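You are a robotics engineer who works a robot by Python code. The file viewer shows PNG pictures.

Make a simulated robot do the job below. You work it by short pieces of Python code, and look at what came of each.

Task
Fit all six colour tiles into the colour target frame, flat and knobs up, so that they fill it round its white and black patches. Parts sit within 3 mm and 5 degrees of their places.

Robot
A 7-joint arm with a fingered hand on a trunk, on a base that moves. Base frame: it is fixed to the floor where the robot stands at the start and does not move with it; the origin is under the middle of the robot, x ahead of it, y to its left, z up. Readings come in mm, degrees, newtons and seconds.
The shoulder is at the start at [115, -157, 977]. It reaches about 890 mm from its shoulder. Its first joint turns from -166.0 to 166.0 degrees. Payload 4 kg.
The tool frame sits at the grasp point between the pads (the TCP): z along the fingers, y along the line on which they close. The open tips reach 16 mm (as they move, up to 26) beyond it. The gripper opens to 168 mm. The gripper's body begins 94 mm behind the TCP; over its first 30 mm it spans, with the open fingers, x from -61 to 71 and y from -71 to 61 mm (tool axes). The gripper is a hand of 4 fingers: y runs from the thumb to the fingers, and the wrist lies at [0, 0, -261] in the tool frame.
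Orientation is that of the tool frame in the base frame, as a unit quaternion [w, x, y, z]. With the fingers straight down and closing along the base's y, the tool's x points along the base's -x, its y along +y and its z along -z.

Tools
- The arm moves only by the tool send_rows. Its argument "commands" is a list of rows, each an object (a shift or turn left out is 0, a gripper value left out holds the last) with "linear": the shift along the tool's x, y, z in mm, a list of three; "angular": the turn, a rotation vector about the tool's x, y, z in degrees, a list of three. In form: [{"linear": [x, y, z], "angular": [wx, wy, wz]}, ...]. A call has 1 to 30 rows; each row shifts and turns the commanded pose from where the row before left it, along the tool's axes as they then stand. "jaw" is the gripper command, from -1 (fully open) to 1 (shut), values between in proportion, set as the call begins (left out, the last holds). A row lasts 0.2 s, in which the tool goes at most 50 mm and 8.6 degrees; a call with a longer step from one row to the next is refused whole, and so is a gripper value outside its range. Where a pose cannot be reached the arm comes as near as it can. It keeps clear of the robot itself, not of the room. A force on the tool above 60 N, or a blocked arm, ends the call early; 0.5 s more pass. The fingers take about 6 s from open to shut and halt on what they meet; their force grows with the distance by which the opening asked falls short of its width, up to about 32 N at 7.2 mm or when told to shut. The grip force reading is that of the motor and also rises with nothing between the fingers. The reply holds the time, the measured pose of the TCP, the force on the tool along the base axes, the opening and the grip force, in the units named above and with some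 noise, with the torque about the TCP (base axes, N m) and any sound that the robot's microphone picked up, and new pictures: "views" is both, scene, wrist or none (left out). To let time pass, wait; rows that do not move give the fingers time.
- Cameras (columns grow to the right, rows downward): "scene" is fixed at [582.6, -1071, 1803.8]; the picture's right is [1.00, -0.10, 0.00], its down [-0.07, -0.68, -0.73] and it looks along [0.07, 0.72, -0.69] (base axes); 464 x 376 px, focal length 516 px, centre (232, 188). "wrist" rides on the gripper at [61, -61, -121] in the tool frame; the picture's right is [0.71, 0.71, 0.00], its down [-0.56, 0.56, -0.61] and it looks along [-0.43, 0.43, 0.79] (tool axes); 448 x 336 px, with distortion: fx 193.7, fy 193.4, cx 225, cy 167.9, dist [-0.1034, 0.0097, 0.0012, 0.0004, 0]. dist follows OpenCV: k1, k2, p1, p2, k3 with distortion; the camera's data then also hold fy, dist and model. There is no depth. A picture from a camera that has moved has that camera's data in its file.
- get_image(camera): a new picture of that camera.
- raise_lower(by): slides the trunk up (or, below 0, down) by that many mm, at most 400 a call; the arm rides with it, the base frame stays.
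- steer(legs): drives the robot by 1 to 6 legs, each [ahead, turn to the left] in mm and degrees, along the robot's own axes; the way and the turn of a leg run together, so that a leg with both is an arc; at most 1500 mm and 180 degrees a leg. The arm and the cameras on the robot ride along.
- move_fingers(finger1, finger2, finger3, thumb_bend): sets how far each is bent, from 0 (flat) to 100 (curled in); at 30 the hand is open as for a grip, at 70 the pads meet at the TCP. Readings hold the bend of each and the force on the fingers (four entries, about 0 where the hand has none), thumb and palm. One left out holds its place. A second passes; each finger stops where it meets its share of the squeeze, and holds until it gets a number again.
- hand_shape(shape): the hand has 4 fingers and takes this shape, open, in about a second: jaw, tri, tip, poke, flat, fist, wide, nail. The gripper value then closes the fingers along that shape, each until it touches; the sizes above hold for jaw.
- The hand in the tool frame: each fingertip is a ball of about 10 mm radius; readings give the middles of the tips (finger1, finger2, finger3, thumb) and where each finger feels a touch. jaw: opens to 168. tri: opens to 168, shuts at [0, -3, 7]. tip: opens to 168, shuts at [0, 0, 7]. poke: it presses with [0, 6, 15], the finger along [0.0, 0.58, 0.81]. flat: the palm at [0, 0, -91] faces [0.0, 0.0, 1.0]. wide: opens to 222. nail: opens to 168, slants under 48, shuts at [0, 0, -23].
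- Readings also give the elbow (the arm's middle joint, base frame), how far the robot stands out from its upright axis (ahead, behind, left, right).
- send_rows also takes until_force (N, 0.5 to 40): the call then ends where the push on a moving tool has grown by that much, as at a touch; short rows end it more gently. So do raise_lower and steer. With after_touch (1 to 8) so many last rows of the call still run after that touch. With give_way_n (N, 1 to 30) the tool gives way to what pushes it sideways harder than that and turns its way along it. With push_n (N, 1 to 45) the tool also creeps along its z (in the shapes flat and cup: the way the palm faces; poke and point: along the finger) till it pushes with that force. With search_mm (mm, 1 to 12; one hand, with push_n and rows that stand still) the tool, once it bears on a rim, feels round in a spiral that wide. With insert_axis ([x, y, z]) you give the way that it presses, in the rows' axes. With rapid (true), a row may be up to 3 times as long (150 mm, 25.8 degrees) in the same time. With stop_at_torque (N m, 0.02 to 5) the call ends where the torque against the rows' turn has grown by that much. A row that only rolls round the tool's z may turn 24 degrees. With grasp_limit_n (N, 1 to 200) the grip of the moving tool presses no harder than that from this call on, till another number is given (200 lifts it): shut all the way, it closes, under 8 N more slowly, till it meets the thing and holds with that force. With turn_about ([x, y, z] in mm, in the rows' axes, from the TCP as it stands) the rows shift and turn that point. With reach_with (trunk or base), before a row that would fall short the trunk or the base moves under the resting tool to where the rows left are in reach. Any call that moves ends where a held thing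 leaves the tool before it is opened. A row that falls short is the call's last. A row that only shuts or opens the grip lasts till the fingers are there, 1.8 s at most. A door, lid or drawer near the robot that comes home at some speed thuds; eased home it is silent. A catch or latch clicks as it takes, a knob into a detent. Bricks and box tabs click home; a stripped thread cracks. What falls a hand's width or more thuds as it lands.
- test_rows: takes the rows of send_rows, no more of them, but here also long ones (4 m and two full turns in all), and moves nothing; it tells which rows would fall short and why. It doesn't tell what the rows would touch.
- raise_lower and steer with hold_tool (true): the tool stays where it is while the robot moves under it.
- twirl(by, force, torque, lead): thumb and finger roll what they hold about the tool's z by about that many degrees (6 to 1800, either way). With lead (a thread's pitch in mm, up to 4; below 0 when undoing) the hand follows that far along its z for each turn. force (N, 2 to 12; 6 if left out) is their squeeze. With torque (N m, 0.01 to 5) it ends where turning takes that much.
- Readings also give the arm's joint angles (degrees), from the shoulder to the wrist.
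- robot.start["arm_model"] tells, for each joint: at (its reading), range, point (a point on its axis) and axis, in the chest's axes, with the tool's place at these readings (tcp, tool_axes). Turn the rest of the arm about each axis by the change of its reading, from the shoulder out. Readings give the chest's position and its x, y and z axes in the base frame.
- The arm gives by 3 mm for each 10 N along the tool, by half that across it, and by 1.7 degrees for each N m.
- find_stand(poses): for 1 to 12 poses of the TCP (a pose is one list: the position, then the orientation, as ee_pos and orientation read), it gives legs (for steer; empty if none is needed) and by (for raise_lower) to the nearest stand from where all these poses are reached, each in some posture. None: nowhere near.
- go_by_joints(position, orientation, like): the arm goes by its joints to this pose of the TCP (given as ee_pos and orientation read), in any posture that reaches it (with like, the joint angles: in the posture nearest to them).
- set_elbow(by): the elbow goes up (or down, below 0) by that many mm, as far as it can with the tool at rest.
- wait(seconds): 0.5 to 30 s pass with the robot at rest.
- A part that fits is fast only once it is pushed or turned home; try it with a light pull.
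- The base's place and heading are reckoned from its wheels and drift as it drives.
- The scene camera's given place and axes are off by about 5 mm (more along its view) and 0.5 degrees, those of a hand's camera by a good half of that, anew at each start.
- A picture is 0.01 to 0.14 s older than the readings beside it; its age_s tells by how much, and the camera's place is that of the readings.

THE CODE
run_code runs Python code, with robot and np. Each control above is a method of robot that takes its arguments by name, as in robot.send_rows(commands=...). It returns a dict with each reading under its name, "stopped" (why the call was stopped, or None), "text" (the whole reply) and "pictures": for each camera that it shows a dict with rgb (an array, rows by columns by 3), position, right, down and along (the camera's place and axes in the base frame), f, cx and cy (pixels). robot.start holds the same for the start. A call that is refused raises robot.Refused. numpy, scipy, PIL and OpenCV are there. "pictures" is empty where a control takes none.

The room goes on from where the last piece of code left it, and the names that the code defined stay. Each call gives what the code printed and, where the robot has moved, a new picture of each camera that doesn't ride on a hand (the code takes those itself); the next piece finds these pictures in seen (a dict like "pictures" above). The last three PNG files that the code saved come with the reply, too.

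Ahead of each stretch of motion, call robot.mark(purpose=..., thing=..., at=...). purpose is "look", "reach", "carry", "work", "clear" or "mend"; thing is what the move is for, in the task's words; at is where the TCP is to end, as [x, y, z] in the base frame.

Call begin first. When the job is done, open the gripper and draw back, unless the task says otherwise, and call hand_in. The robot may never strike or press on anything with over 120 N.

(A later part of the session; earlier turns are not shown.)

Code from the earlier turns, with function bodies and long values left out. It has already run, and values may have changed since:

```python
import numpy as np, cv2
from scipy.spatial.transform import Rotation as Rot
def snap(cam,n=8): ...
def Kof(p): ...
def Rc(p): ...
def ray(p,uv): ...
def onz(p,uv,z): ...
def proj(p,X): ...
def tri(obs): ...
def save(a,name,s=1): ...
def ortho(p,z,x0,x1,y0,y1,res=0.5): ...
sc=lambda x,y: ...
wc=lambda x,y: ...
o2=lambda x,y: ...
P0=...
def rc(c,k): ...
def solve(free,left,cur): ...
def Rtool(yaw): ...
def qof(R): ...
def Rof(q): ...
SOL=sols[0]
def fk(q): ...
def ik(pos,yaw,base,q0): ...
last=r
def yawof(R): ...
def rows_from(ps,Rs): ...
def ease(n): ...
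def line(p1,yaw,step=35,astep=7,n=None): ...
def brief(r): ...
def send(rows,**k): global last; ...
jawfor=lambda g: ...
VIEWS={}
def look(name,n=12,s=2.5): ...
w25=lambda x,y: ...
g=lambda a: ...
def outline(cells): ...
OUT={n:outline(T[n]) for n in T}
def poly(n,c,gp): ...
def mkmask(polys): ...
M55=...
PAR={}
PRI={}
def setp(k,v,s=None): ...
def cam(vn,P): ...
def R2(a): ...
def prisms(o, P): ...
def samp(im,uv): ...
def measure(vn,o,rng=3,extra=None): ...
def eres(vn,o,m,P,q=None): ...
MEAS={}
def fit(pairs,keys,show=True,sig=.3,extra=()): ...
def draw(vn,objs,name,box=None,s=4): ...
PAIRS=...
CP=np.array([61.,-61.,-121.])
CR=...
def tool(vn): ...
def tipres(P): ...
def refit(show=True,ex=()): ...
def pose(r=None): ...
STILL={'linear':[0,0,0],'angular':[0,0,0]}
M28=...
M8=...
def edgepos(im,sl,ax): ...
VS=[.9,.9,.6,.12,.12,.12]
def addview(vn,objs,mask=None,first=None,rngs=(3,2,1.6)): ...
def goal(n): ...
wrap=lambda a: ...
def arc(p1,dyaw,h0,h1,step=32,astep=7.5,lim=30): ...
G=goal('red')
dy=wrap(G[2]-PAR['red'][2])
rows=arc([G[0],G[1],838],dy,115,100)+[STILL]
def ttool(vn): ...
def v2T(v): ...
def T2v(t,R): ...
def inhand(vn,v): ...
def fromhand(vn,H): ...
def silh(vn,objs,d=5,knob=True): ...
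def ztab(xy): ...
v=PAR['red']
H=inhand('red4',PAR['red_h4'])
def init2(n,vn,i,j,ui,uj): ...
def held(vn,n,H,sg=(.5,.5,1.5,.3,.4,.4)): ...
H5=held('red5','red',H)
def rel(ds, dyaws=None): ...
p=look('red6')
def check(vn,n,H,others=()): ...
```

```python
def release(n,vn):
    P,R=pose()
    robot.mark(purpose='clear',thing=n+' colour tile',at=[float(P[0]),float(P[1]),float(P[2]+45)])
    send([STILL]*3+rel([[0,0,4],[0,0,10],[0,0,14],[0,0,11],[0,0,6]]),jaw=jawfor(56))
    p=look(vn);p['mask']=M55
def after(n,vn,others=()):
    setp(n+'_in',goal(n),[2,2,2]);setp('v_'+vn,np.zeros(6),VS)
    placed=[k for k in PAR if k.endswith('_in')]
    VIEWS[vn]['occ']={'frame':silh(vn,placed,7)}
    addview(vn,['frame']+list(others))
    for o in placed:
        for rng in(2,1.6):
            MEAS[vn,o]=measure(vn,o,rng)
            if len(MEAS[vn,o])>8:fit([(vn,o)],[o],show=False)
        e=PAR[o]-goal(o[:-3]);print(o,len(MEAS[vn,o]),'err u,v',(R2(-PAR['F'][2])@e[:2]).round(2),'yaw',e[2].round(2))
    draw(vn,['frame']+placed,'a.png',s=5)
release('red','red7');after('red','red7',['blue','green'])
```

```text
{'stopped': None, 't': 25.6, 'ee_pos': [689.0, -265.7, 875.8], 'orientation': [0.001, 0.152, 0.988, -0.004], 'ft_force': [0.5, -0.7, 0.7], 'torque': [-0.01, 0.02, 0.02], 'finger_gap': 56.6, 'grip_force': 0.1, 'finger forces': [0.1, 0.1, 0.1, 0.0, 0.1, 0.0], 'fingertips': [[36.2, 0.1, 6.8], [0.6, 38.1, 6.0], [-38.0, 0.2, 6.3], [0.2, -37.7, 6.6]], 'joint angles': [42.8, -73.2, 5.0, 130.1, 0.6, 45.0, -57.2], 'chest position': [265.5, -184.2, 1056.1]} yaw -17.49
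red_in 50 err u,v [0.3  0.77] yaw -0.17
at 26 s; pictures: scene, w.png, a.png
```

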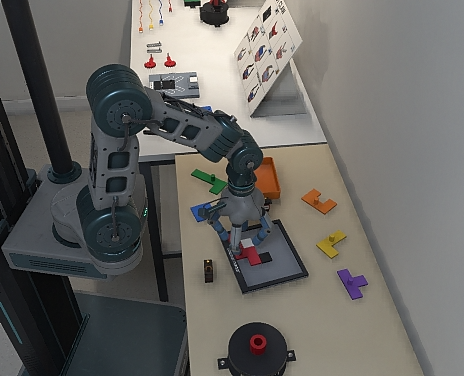

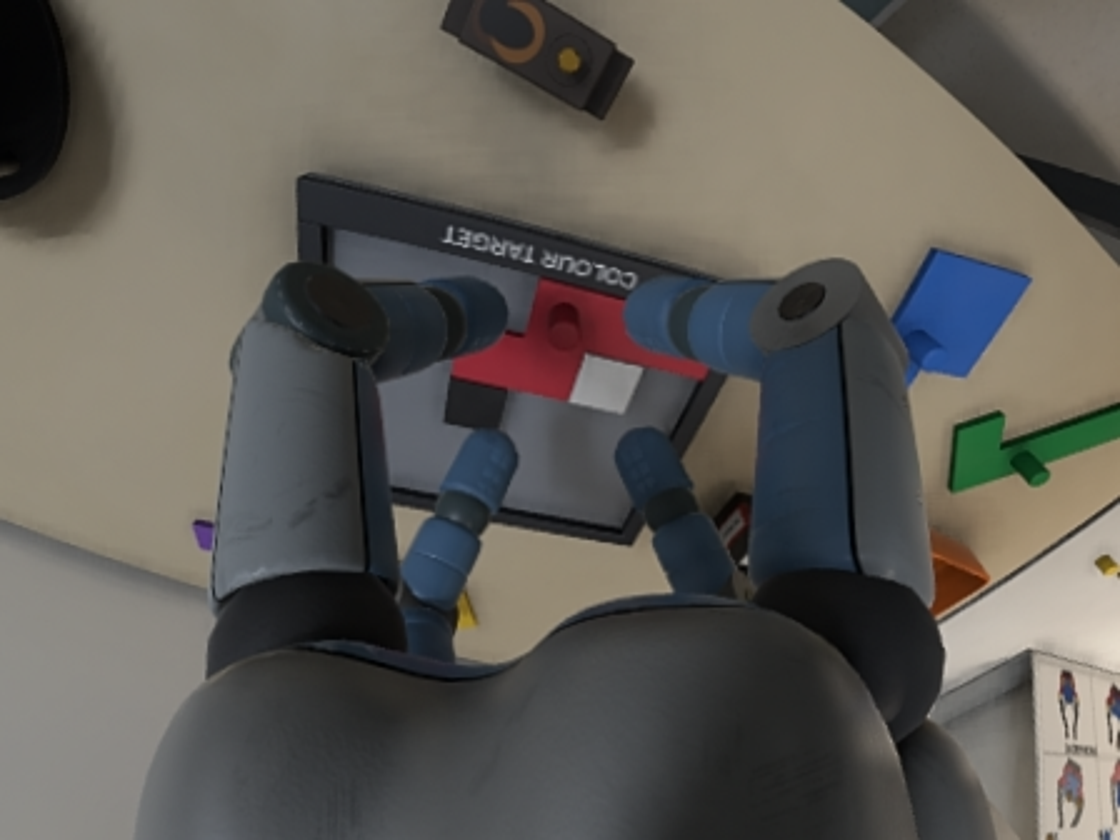

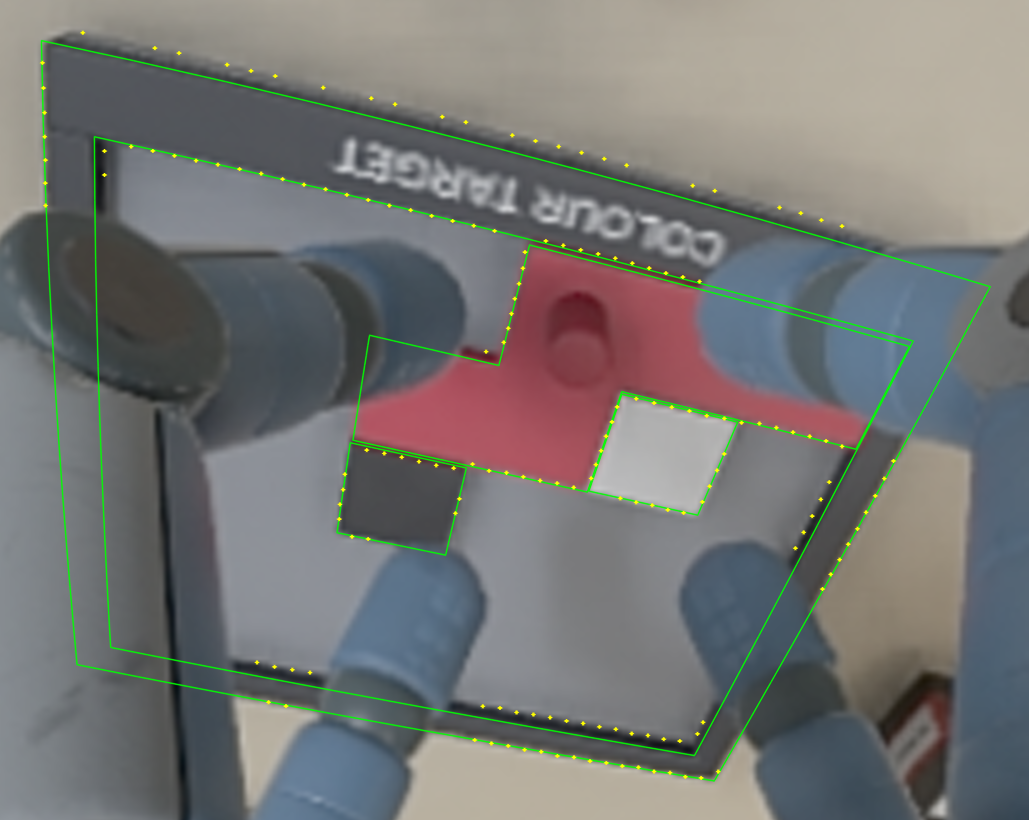

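```python
def hover(n,yaw,vn,h0=10,h1=25):
    P,R=pose();xy=PAR[n][:2]
    rows=arc([*xy,851],yaw-yawof(R),h0,h1,step=36,astep=8.2)
    t=robot.test_rows(commands=rows)['text'];print(len(rows),t[:150]);assert t.startswith('every')
    robot.mark(purpose='reach',thing=n+' colour tile',at=[float(xy[0]),float(xy[1]),824.5])
    send(rows);p=look(vn);p['mask']=M55
hover('green',-20,'g1')
addview('g1',['green'],first=['green']);print(PAR['green'],ttool('g1')[0],PAR['v_g1'].round(2));draw('g1',['green'],'a.png',s=6)
```

```text
10 every row is in reach
fingertips at the last pose, as now bent (base frame): [[610.0, 29.0, 845.0], [658.0, 52.0, 844.0], [680.0, 3.0, 845.0], [632.0,
{'stopped': None, 't': 28.2, 'ee_pos': [643.4, 18.6, 851.6], 'orientation': [0.003, 0.174, 0.985, -0.003], 'ft_force': [-0.4, 0.1, 0.0], 'torque': [0.0, -0.01, 0.01], 'finger_gap': 56.6, 'grip_force': 0.1, 'finger forces': [0.0, 0.0, 0.0, 0.1, 0.0, 0.0], 'fingertips': [[36.2, 0.1, 6.8], [0.6, 38.1, 6.0], [-38.0, 0.2, 6.3], [-0.6, -37.2, 6.3]], 'joint angles': [8.7, -83.1, 16.5, 120.4, 0.6, 43.3, -10.5], 'chest position': [265.6, -184.1, 1056.1]} yaw -20.04
[643.98764584  16.92236541 -38.50589823] [643.66828568  17.90228005 852.84276183] [ 0.    0.    0.22  0.   -0.04  0.  ]
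at 28 s; pictures: scene, w.png, a.png
```

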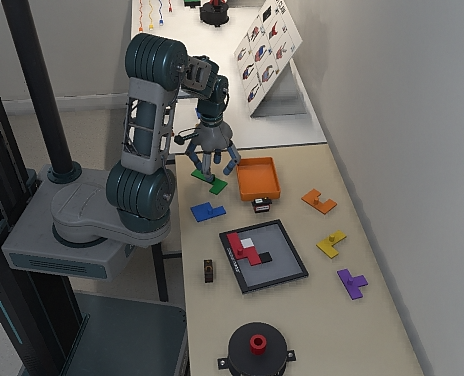

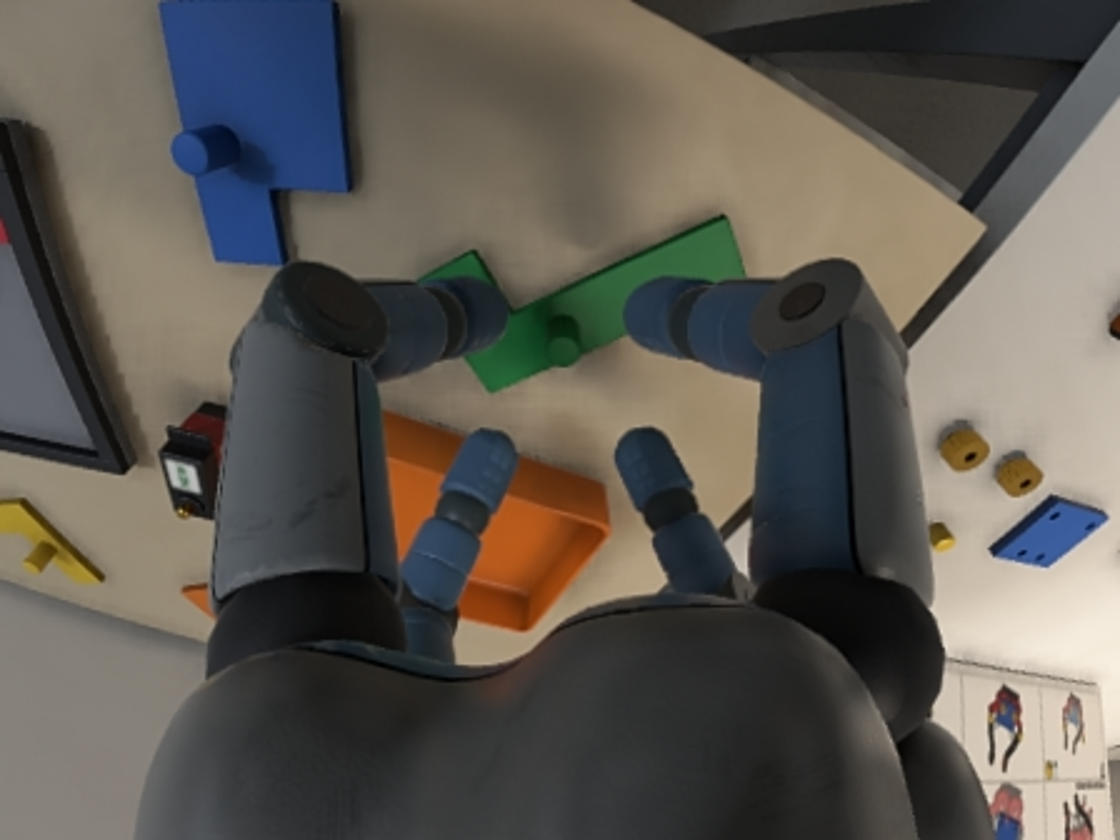

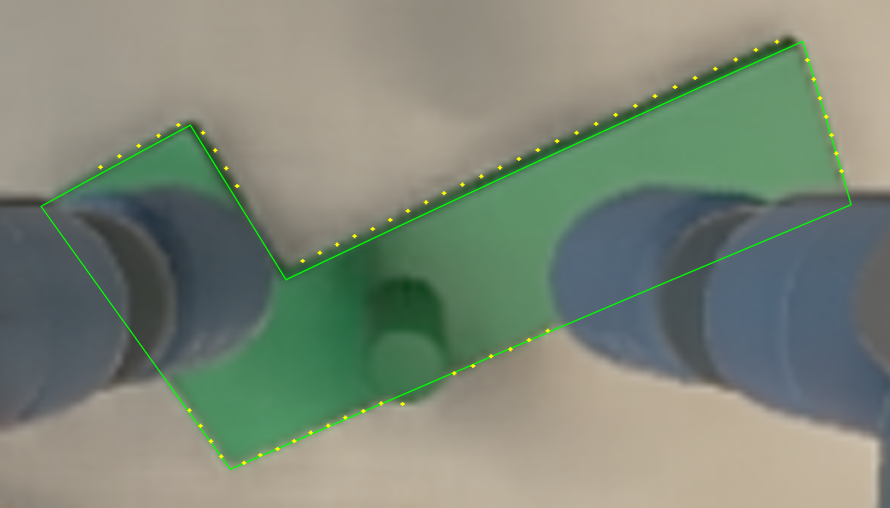

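```python
VIEWS['g1']['occ']={'frame':silh('g1',['red_in'],7)}
addview('g1',['green','blue','frame','yellow'],first=['green','yellow'])
PRI['th']=(np.array([5.]),np.array([.5]));PRI['fl']=(np.array([6.]),np.array([1.5]))
refit()
def grasp(n,vn,vn2):
    P,R=ttool(vn);d=np.r_[PAR[n][:2],ztab(PAR[n][:2])+PAR['th'][0]+20.8]-P;print('shift',d.round(2));assert np.linalg.norm(d[:2])<8
    w=np.diff(ease(5));lat=[.5,.5,0,0,0]
    send(rel([[d[0]*a,d[1]*a,d[2]*b] for a,b in zip(lat,w)]),jaw=jawfor(28))
    assert not last['stopped'] and abs(last['ft_force'][2])<2.5
    send([STILL]*5,jaw=1,grasp_limit_n=12)
    p=look(vn2);p['mask']=M8
def gripfit(n,vn,others):
    placed=[k for k in PAR if k.endswith('_in')];setp('v_'+vn,np.zeros(6),VS)
    VIEWS[vn]['occ']={'frame':silh(vn,placed,7)}
    if others:addview(vn,others)
    v=PAR[n];o=n+'_h0';setp(o,[v[0],v[1],v[2],ztab(v[:2])+PAR['th'][0],0,0],[3,3,3,.1,.3,.3])
    for rng in(3,2,1.6):
        MEAS[vn,o]=measure(vn,o,rng);fit([(vn,o)],[o],show=rng<2)
    H=inhand(vn,PAR[o]);print('was',v.round(2),'in hand',H[0].round(2),'tool',ttool(vn)[0].round(2));draw(vn,[o],'a.png',s=6);return H
np.set_printoptions(suppress=True)
grasp('green','g1','g2');H=gripfit('green','g2',['blue','frame','yellow'])
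```

```text
c [27.99] +- [0.06]
gap [0.48] +- [0.06]
th [4.73] +- [0.13]
zt [798.59] +- [0.8]
tilt [ 0.06 -0.03] +- [0.07 0.07]
he [-1.25 -1.75  1.44 -0.07  0.18  0.2 ] +- [0.43 0.44 0.73 0.08 0.09 0.1 ]
F [ 747.8  -266.68   12.5 ] +- [0.59 0.53 0.1 ]
fl [7.63] +- [0.19]
rim [4.83] +- [0.19]
mar [0.34] +- [0.15]
rw [ 9.76 15.5 ] +- [0.13 0.09]
pg [0.59] +- [0.15]
ph [4.89] +- [0.34]
blue [ 625.85 -113.56   18.09] +- [0.53 0.56 0.15]
green [642.57  16.77 -38.47] +- [0.59 0.66 0.16]
orange [ 916.84 -100.67  -51.31] +- [0.66 0.64 0.25]
red [947.13  86.3  -15.59] +- [0.66 0.72 0.18]
yellow [ 926.55 -233.61   31.73] +- [0.85 0.77 0.76]
v_f1 [ 0.9  -0.17 -0.51  0.03  0.09 -0.05] +- [0.49 0.52 0.37 0.09 0.08 0.07]
v_g1 [-1.05  0.04  0.02 -0.07  0.03  0.05] +- [0.55 0.6  0.4  0.08 0.07 0.07]
v_red1 [-0.37 -0.68 -0.18  0.06 -0.02  0.06] +- [0.57 0.59 0.42 0.09 0.1  0.11]
v_red2 [ 0.11 -0.36 -0.03 -0.02 -0.01 -0.  ] +- [0.61 0.6  0.46 0.11 0.11 0.11]
v_red3 [ 0.29 -0.32  0.11  0.01  0.01 -0.05] +- [0.61 0.6  0.48 0.11 0.11 0.11]
v_red5 [ 0.2  -0.02 -0.27 -0.01  0.07  0.04] +- [0.41 0.43 0.3  0.06 0.07 0.06]
v_red6 [-0.17  0.93 -0.07 -0.06 -0.   -0.04] +- [0.41 0.43 0.3  0.06 0.07 0.06]
v_red7 [ 0.67  0.95  0.74  0.09 -0.03 -0.05] +- [0.43 0.44 0.32 0.07 0.07 0.06]
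v_w1 [-0.58 -0.37  0.21 -0.01 -0.06  0.11] +- [0.76 0.77 0.57 0.08 0.09 0.09]
{'w1:frame': (122, 0.13), 'f1:frame': (293, 0.08), 'w1:yellow': (14, 0.26), 'f1:yellow': (13, 0.18), 'f1:orange': (21, 0.11), 'red1:orange': (72, 0.24), 'red1:red': (49, 0.1), 'red2:red': (55, 0.08), 'red3:red': (28, 0.09), 'red5:frame': (133, 0.08), 'red5:blue': (64, 0.06), 'red5:green': (34, 0.06), 'red6:frame': (128, 0.09), 'red6:blue': (64, 0.09), 'red6:green': (32, 0.06), 'red7:frame': (118, 0.1), 'red7:blue': (37, 0.05), 'red7:green': (44, 0.06), 'g1:green': (62, 0.08), 'g1:blue': (68, 0.16), 'g1:frame': (76, 0.07), 'g1:yellow': (24, 0.1)}
shift [  0.13  -1.08 -28.62]
{'stopped': None, 't': 29.7, 'ee_pos': [643.7, 14.9, 824.3], 'orientation': [0.003, 0.173, 0.985, -0.002], 'ft_force': [-0.5, 0.6, 3.0], 'torque': [-0.03, 0.03, 0.01], 'finger_gap': 29.0, 'grip_force': 0.0, 'finger forces': [1.0, 0.1, 0.1, 0.0, 1.5, 0.1], 'fingertips': [[21.7, 0.2, 6.3], [-0.3, 23.0, 6.1], [-23.1, -0.3, 6.0], [0.5, -22.9, 6.0]], 'joint angles': [8.9, -82.9, 20.6, 121.8, 0.5, 37.8, -10.9], 'chest position': [265.5, -184.1, 1056.2]} yaw -19.92
Traceback (most recent call last):
  File "code25", line 22, in <module>
    grasp('green','g1','g2');H=gripfit('green','g2',['blue','frame','yellow'])
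    ~~~~~^^^^^^^^^^^^^^^^^^^
  File "code25", line 10, in grasp
    assert not last['stopped'] and abs(last['ft_force'][2])<2.5
           ^^^^^^^^^^^^^^^^^^^^^^^^^^^^^^^^^^^^^^^^^^^^^^^^^^^^
AssertionError
at 30 s; pictures: scene
```

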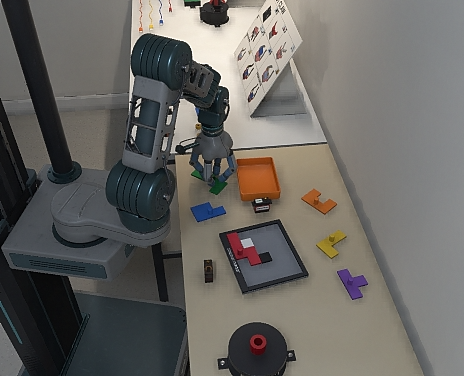

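```python
print(last['text'])
p=look('g1b');p['mask']=M28
setp('v_g1b',np.zeros(6),VS);p['occ']={'frame':silh('g1b',['red_in'],7)}
addview('g1b',['green','blue','frame','yellow']);print(ttool('g1b')[0],PAR['v_g1b'],PAR['green'],ttool('g1b')[1].apply([0,0,1]))
draw('g1b',['green'],'a.png',s=7)
```

```text
t: 29.7
ee_pos: [643.7, 14.9, 824.3]
orientation: [0.003, 0.173, 0.985, -0.002]
ft_force: [-0.5, 0.6, 3.0]
torque: [-0.03, 0.03, 0.01]
finger_gap: 29.0
grip_force: 0.0
shape: jaw
bend: [64.0, 64.0, 64.0, 63.0]
finger forces: [1.0, 0.1, 0.1, 0.0, 1.5, 0.1]
fingertips: [[21.7, 0.2, 6.3], [-0.3, 23.0, 6.1], [-23.1, -0.3, 6.0], [0.5, -22.9, 6.0]]
touch: [[24.1, 1.5, 16.9], -, -, [-5.1, -24.6, 17.2]]
joint angles: [8.9, -82.9, 20.6, 121.8, 0.5, 37.8, -10.9]
elbow: [537.2, -160.7, 1290.0]
joints allow a turn about the tool's z of: [180.0, -160.0]
trunk travel left (down, up): [-540.0, 50.0]
robot x, y, heading: [267.5, -184.9, -14.8]
stands out: [391.0, 258.0, 363.0, 267.0]
chest position: [265.5, -184.1, 1056.2]
chest axes: [[0.9677, -0.252, 0.0001], [0.252, 0.9677, -0.0001], [-0.0001, 0.0001, 1.0]]
[643.33449724  14.76256299 823.70844828] [-0.99490873  0.3518834   0.48403457  0.05992479  0.02578159  0.00130843] [642.57175428  16.76588344 -38.46639861] [ 0.00367458 -0.0045241  -0.99998301]
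at 30 s; pictures: w.png, a.png
```

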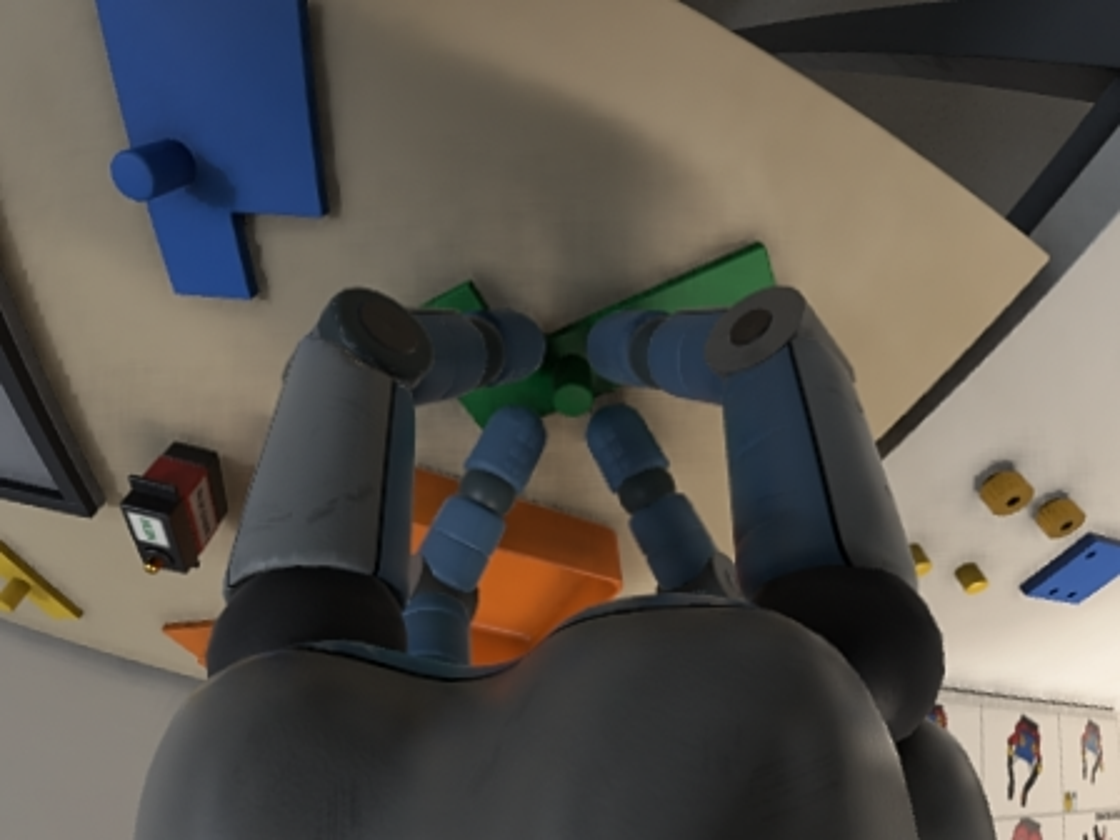

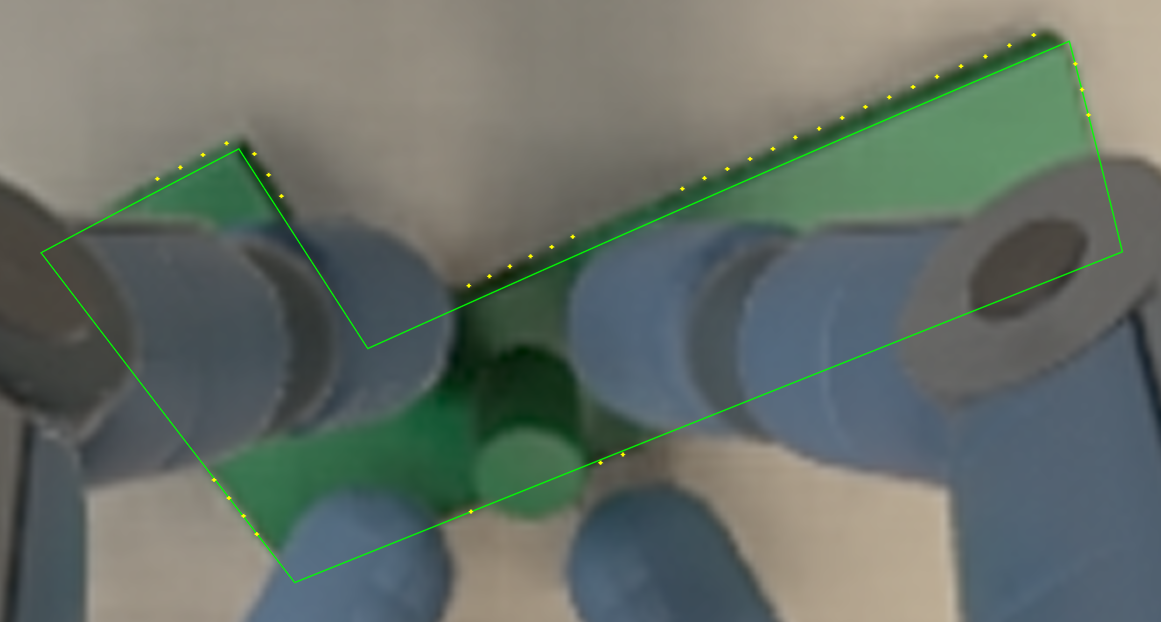

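```python
send(rel([[-1.2,1.5,2.2]])+[STILL]*4,jaw=1,grasp_limit_n=12)
print(last.get('touch'),last.get('mean force'))
p=look('g2');p['mask']=M8
H=gripfit('green','g2',['blue','frame','yellow'])
```

```text
{'stopped': None, 't': 31.2, 'ee_pos': [643.9, 15.7, 823.9], 'orientation': [0.003, 0.173, 0.985, -0.002], 'ft_force': [0.2, -0.2, 0.6], 'torque': [-0.01, 0.0, 0.0], 'finger_gap': 10.4, 'grip_force': 9.1, 'finger forces': [6.8, 7.0, 6.6, 0.0, 7.7, 0.0], 'fingertips': [[13.0, -0.2, 6.0], [0.1, 13.7, 6.2], [-13.6, -1.0, 6.0], [-0.5, -12.3, 6.3]], 'joint angles': [8.8, -83.0, 20.4, 121.8, 0.5, 38.0, -10.6], 'chest position': [265.6, -184.1, 1056.1]} yaw -19.92
[[5.8, 0.5, 5.7], [-1.1, 6.8, 5.7], [-7.2, 0.4, 5.5], [-0.9, -6.1, 6.6]] [-0.1, -0.09, 0.31]
green_h0 [645.11  16.83 -39.31 803.1    0.01   0.13] +- [0.12 0.13 0.17 0.1  0.3  0.27]
{'g2:green_h0': (43, 0.1)}
was [642.57  16.77 -38.47] in hand [-1.92  2.03 21.26] tool [642.54  15.72 824.36]
at 31 s; pictures: scene, w.png, a.png
```

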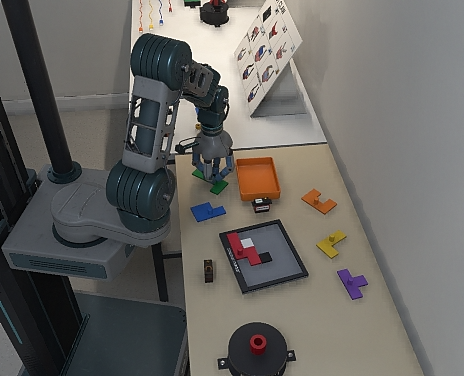

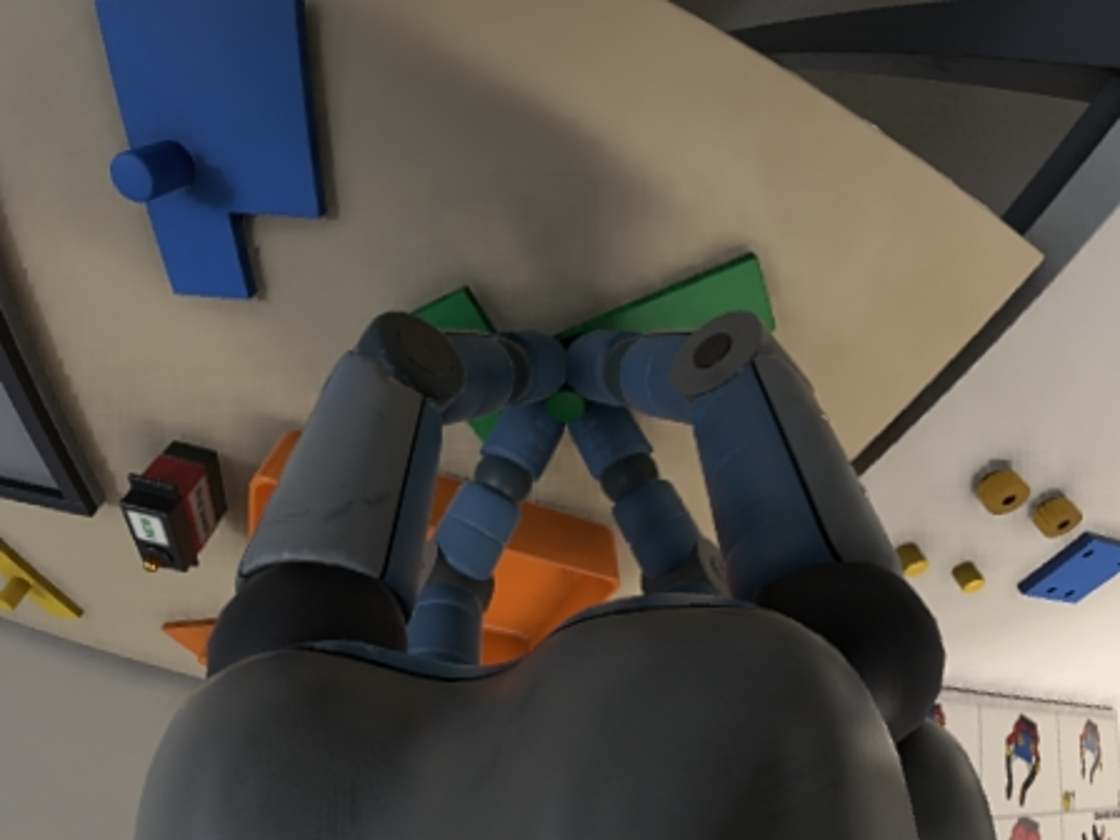

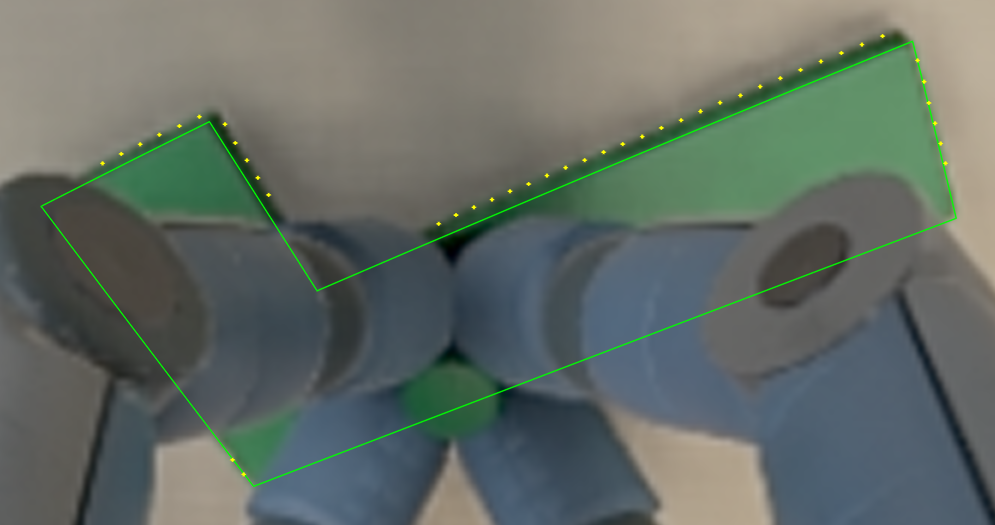

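```python
def arc(p1,dyaw,h0,h1,step=32,astep=7.5,vn=None,level=0.):
    p0,R0=ttool(vn) if vn else pose();p1=np.array(p1,float);E=(R0*Rtool(yawof(R0)).inv()).as_rotvec()
    t=np.linspace(0,1,400)[:,None];s=(3*t**2-2*t**3)[:,0]
    B=(1-t)**3*p0+3*t*(1-t)**2*(p0+[0,0,h0])+3*t*t*(1-t)*(p1+[0,0,h1])+t**3*p1
    cost=np.r_[0,np.cumsum(np.maximum(np.linalg.norm(np.diff(B,axis=0),axis=1)/step,np.abs(np.diff(s)*dyaw)/astep))]
    n=3
    while np.diff(ease(n)).max()*cost[-1]>1:n+=1
    c=ease(n)*cost[-1];ps=np.c_[[np.interp(c,cost,B[:,k]) for k in range(3)]].T;ss=np.interp(c,cost,s)
    return rows_from(ps,[Rot.from_euler('z',dyaw*a,degrees=True)*Rot.from_rotvec(-E*a*level)*R0 for a in ss])
def carry(n,vn,H,vn2,h0=100,h1=110,step=32,dy=None):
    G=goal(n);v=fromhand(vn,H);P,R=ttool(vn);dy=wrap(G[2]-v[2])
    R1=Rot.from_euler('z',dy,degrees=True)*R
    tg=np.r_[G[:2],ztab(G[:2])+PAR['fl'][0]+PAR['rim'][0]+PAR['th'][0]+3.5]-R1.apply(H[0])
    rows=arc(tg,dy,h0,h1,vn=vn,step=step,astep=8.3)+[STILL]
    t=robot.test_rows(commands=rows)['text'];print(tg,dy,len(rows),t[:170]);assert t.startswith('every')
    robot.mark(purpose='carry',thing=n+' colour tile',at=[float(tg[0]),float(tg[1]),float(tg[2]-8.5)])
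    send(rows);p=look(vn2);p['mask']=M8
carry('green','g2',H,'g3')
H3=check('g3','green',H,['blue','yellow','orange'])
```

```text
[ 759.26112688 -195.01429576  840.50876095] 51.81176519381063 13 every row is in reach
fingertips at the last pose, as now bent (base frame): [[749.0, -201.0, 833.0], [753.0, -182.0, 833.0], [772.0, -187.0, 833.0], [767.0, -205.0, 833.
{'stopped': None, 't': 34.0, 'ee_pos': [761.3, -194.4, 837.4], 'orientation': [0.001, -0.275, 0.962, 0.001], 'ft_force': [0.5, 0.1, -0.6], 'torque': [0.01, 0.02, 0.0], 'finger_gap': 11.2, 'grip_force': 12.1, 'finger forces': [10.5, 10.7, 9.9, 0.0, 10.5, 0.0], 'fingertips': [[11.8, -0.8, 6.0], [-0.7, 13.3, 5.9], [-14.1, 0.8, 4.4], [-0.5, -12.3, 6.3]], 'joint angles': [33.6, -69.8, 22.0, 115.6, -0.1, 42.1, -100.3], 'chest position': [265.7, -183.8, 1056.9]} yaw 31.91
tool [ 761.49 -193.32  837.91] [-0.1   0.24 -1.81  0.07 -0.04  0.09] 99
pred [ 762.14 -190.5    12.78  816.67    0.19    0.23]
green_h [ 762.52 -190.41   13.07  816.72    0.08    0.31] +- [0.21 0.16 0.23 0.28 0.39 0.38]
{'g3:green_h': (28, 0.05)}
goal [ 759.98 -192.31   12.5 ] err [2.54 1.89 0.57]
in hand [-2.29  1.9  21.21] seated top z 810.93
at 34 s; pictures: scene, w.png
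```

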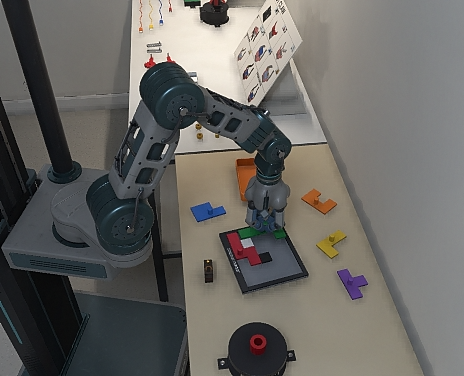

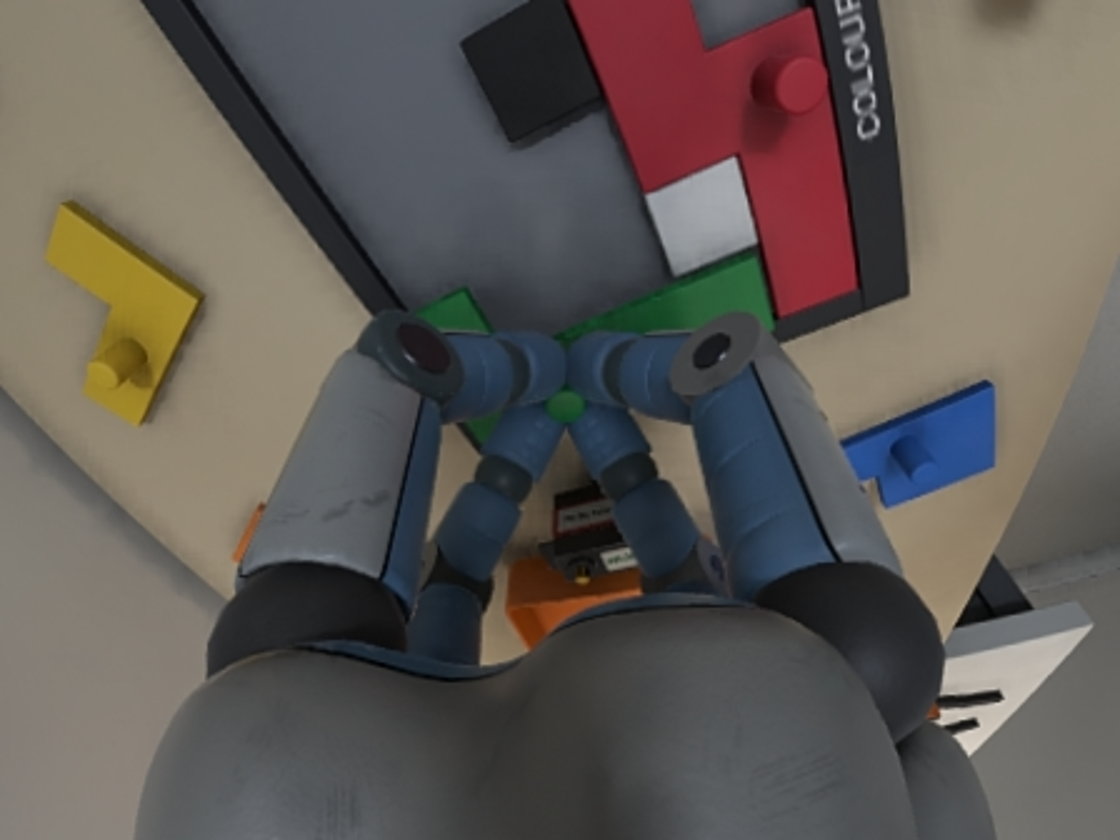

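```python
refit()
H=gripfit('green','g2',['blue','frame','yellow'])
H3=check('g3','green',H,['blue','yellow','orange'])
MEAS['g3','red_in']=measure('g3','red_in',1.6,silh('g3',['green_h']));fit([('g3','red_in')],['red_in']);e=PAR['red_in']-goal('red');print(R2(-12.5)@e[:2],e[2])
draw('g3',['frame','green_h','red_in'],'b.png',s=4);print(tool('g3')[0])
```

```text
c [27.95] +- [0.05]
gap [0.44] +- [0.05]
th [4.65] +- [0.11]
zt [798.92] +- [0.75]
tilt [ 0.08 -0.03] +- [0.06 0.06]
he [-1.14 -1.89  1.35 -0.12  0.14  0.19] +- [0.4  0.42 0.71 0.07 0.08 0.08]
F [ 747.91 -266.81   12.47] +- [0.54 0.49 0.09]
fl [7.47] +- [0.15]
rim [5.22] +- [0.17]
mar [0.55] +- [0.12]
rw [ 9.47 15.43] +- [0.12 0.08]
pg [0.59] +- [0.1]
ph [5.13] +- [0.29]
blue [ 625.99 -113.65   18.08] +- [0.47 0.47 0.11]
green [642.75  16.48 -38.39] +- [0.49 0.52 0.13]
orange [ 916.91 -100.65  -51.31] +- [0.6  0.58 0.24]
red [947.22  86.18 -15.58] +- [0.62 0.65 0.17]
yellow [ 927.02 -234.5    31.57] +- [0.65 0.59 0.21]
v_f1 [ 0.79 -0.08 -0.38  0.02  0.07 -0.08] +- [0.45 0.48 0.35 0.08 0.07 0.06]
v_g1 [-0.88  0.01 -0.06 -0.11  0.01  0.03] +- [0.43 0.46 0.31 0.08 0.06 0.06]
v_g1b [-0.78  0.28  0.4   0.02  0.   -0.01] +- [0.42 0.45 0.31 0.08 0.06 0.06]
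v_g2 [ 0.25 -0.38 -0.17  0.03  0.04  0.09] +- [0.44 0.45 0.38 0.1  0.06 0.07]
v_g3 [ 0.13 -0.17 -1.24  0.02 -0.    0.02] +- [0.44 0.42 0.27 0.08 0.07 0.05]
v_red1 [-0.3  -0.63 -0.08  0.06 -0.02  0.06] +- [0.54 0.56 0.4  0.09 0.1  0.1 ]
v_red2 [ 0.17 -0.38  0.05 -0.01 -0.01 -0.  ] +- [0.59 0.58 0.45 0.11 0.11 0.11]
v_red3 [ 0.34 -0.29  0.19  0.02  0.01 -0.05] +- [0.59 0.59 0.47 0.11 0.11 0.11]
v_red5 [ 0.27  0.03 -0.03 -0.02  0.07  0.02] +- [0.38 0.4  0.28 0.06 0.06 0.05]
v_red6 [-0.06  0.96  0.18 -0.07  0.   -0.05] +- [0.38 0.4  0.28 0.06 0.06 0.05]
v_red7 [ 0.72  0.97  0.94  0.09 -0.04 -0.07] +- [0.4  0.41 0.3  0.06 0.07 0.05]
v_w1 [-0.65 -0.3   0.21  0.01 -0.04  0.1 ] +- [0.75 0.76 0.56 0.08 0.08 0.09]
{'w1:frame': (122, 0.11), 'f1:frame': (293, 0.08), 'w1:yellow': (14, 0.12), 'f1:yellow': (13, 0.15), 'f1:orange': (21, 0.12), 'red1:orange': (72, 0.24), 'red1:red': (49, 0.1), 'red2:red': (55, 0.08), 'red3:red': (28, 0.11), 'red5:frame': (133, 0.09), 'red5:blue': (64, 0.06), 'red5:green': (34, 0.08), 'red6:frame': (128, 0.1), 'red6:blue': (64, 0.1), 'red6:green': (32, 0.07), 'red7:frame': (118, 0.08), 'red7:blue': (37, 0.07), 'red7:green': (44, 0.08), 'g1:green': (62, 0.1), 'g1:blue': (68, 0.14), 'g1:frame': (76, 0.1), 'g1:yellow': (24, 0.12), 'g1b:green': (39, 0.07), 'g1b:blue': (79, 0.08), 'g1b:frame': (49, 0.12), 'g1b:yellow': (18, 0.28), 'g2:blue': (80, 0.07), 'g2:frame': (48, 0.09), 'g2:yellow': (18, 0.25), 'g3:frame': (99, 0.1), 'g3:blue': (41, 0.11), 'g3:yellow': (67, 0.13), 'g3:orange': (6, 0.06)}
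green_h0 [645.3   16.61 -39.32 803.3    0.01   0.13] +- [0.12 0.13 0.17 0.1  0.3  0.27]
{'g2:green_h0': (43, 0.1)}
was [642.75  16.48 -38.39] in hand [-1.84  1.92 21.08] tool [642.83  15.59 824.37]
tool [ 761.78 -193.97  838.4 ] [ 0.2  -0.31 -1.24  0.03  0.01  0.03] 104
pred [ 762.41 -191.31   12.74  817.33    0.15    0.3 ]
green_h [ 762.8  -191.23   13.04  817.38    0.04    0.38] +- [0.21 0.16 0.24 0.28 0.39 0.38]
{'g3:green_h': (27, 0.1)}
goal [ 760.11 -192.54   12.47] err [2.69 1.31 0.57]
in hand [-2.21  1.78 21.03] seated top z 811.02
red_in [ 691.01 -263.71  -77.95] +- [0.06 0.1  0.1 ]
{'g3:red_in': (86, 0.18)}
[1.01733019 1.33581849] -0.4252884095762539
[ 761.63733936 -193.74350004  839.5956042 ]
at 34 s; pictures: b.png
```

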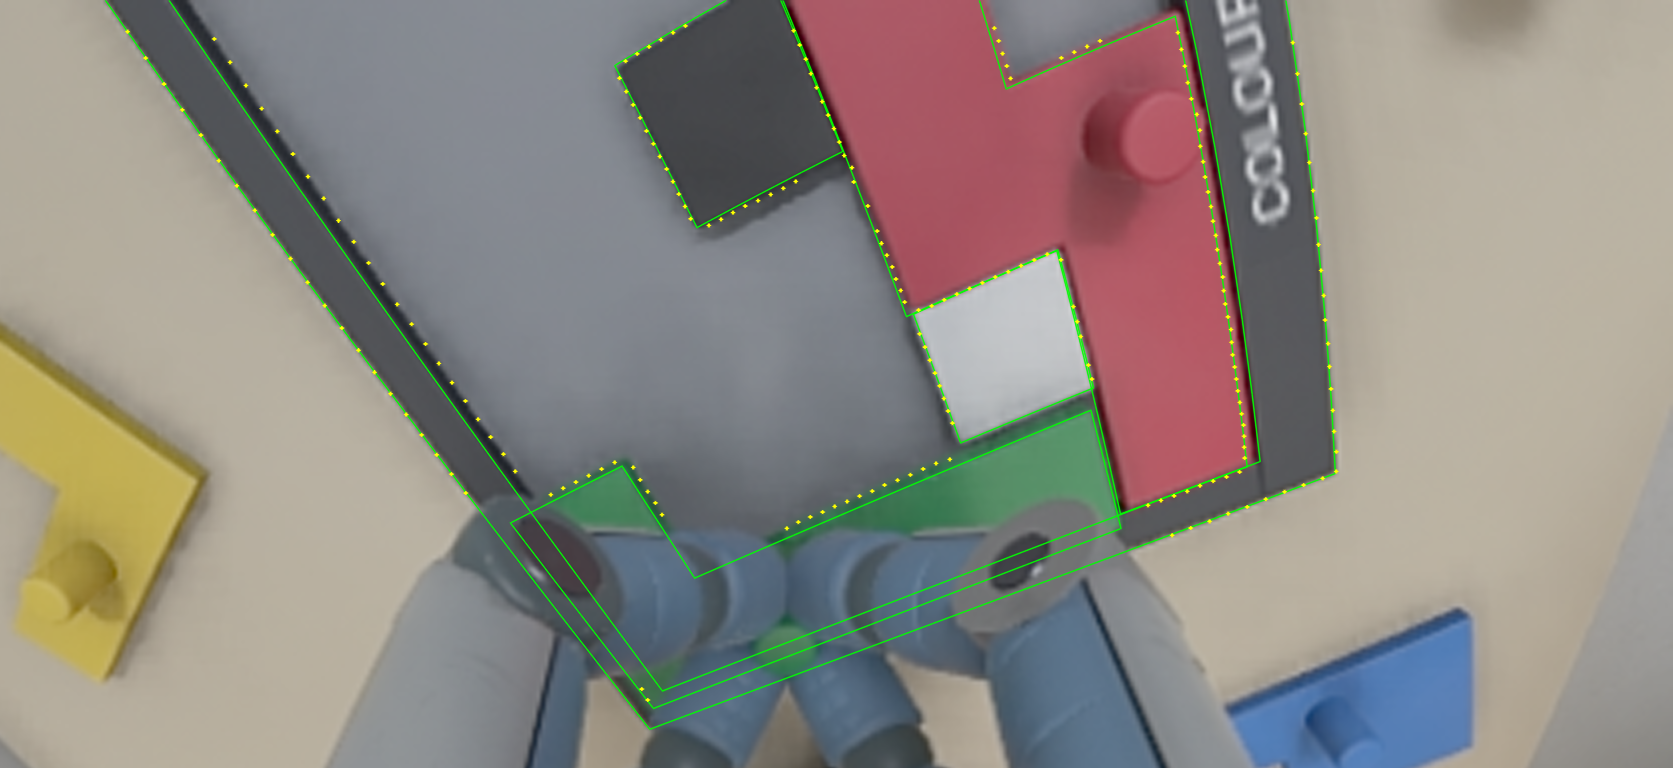

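```python
def uverr(n):
    e=PAR[n+'_h'][:3]-goal(n);e[2]=wrap(e[2]);r=np.r_[R2(-PAR['F'][2])@e[:2],e[2]]
    print('u,v,yaw err',r.round(2),'above seat',round(PAR[n+'_h'][3]-(ztab(goal(n)[:2])+PAR['fl'][0]+PAR['th'][0]),2));return r
e=uverr('green')-[.45,0,0];d=-R2(PAR['F'][2])@e[:2]
send(rel([[d[0]/2,d[1]/2,0],[d[0]/2,d[1]/2,0],[0,0,0]],[-e[2]/2]*2))
p=look('g4');p['mask']=M8
H4=check('g4','green',H3,['blue','yellow']);uverr('green');draw('g4',['frame','green_h'],'b.png',s=4)
```

```text
u,v,yaw err [2.91 0.7  0.57] above seat 6.37
{'stopped': None, 't': 34.8, 'ee_pos': [758.0, -195.7, 837.9], 'orientation': [0.002, -0.271, 0.963, 0.001], 'ft_force': [-0.4, -0.2, -0.2], 'torque': [0.0, -0.02, -0.03], 'finger_gap': 11.2, 'grip_force': 11.5, 'finger forces': [10.3, 10.7, 10.0, 0.1, 10.4, 0.0], 'fingertips': [[11.8, -0.8, 6.0], [-0.7, 13.3, 5.9], [-14.1, 0.8, 4.4], [-0.5, -12.3, 6.3]], 'joint angles': [33.8, -70.1, 21.4, 116.3, 0.0, 41.9, -99.7], 'chest position': [265.6, -184.2, 1056.9]} yaw 31.43
tool [ 758.77 -195.92  839.11] [ 1.03 -0.2  -0.81  0.11 -0.04  0.08] 115
pred [ 759.84 -193.19   12.48  818.1     0.01    0.31]
green_h [ 759.85 -193.23   12.47  818.2    -0.07    0.41] +- [0.13 0.13 0.21 0.23 0.38 0.37]
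{'g4:green_h': (31, 0.08)}
goal [ 760.11 -192.54   12.47] err [-0.26 -0.69  0.  ]
in hand [-2.2   1.74 20.92] seated top z 811.02
u,v,yaw err [-0.4  -0.62  0.  ] above seat 7.19
at 35 s; pictures: scene, w.png, a.png, b.png
```

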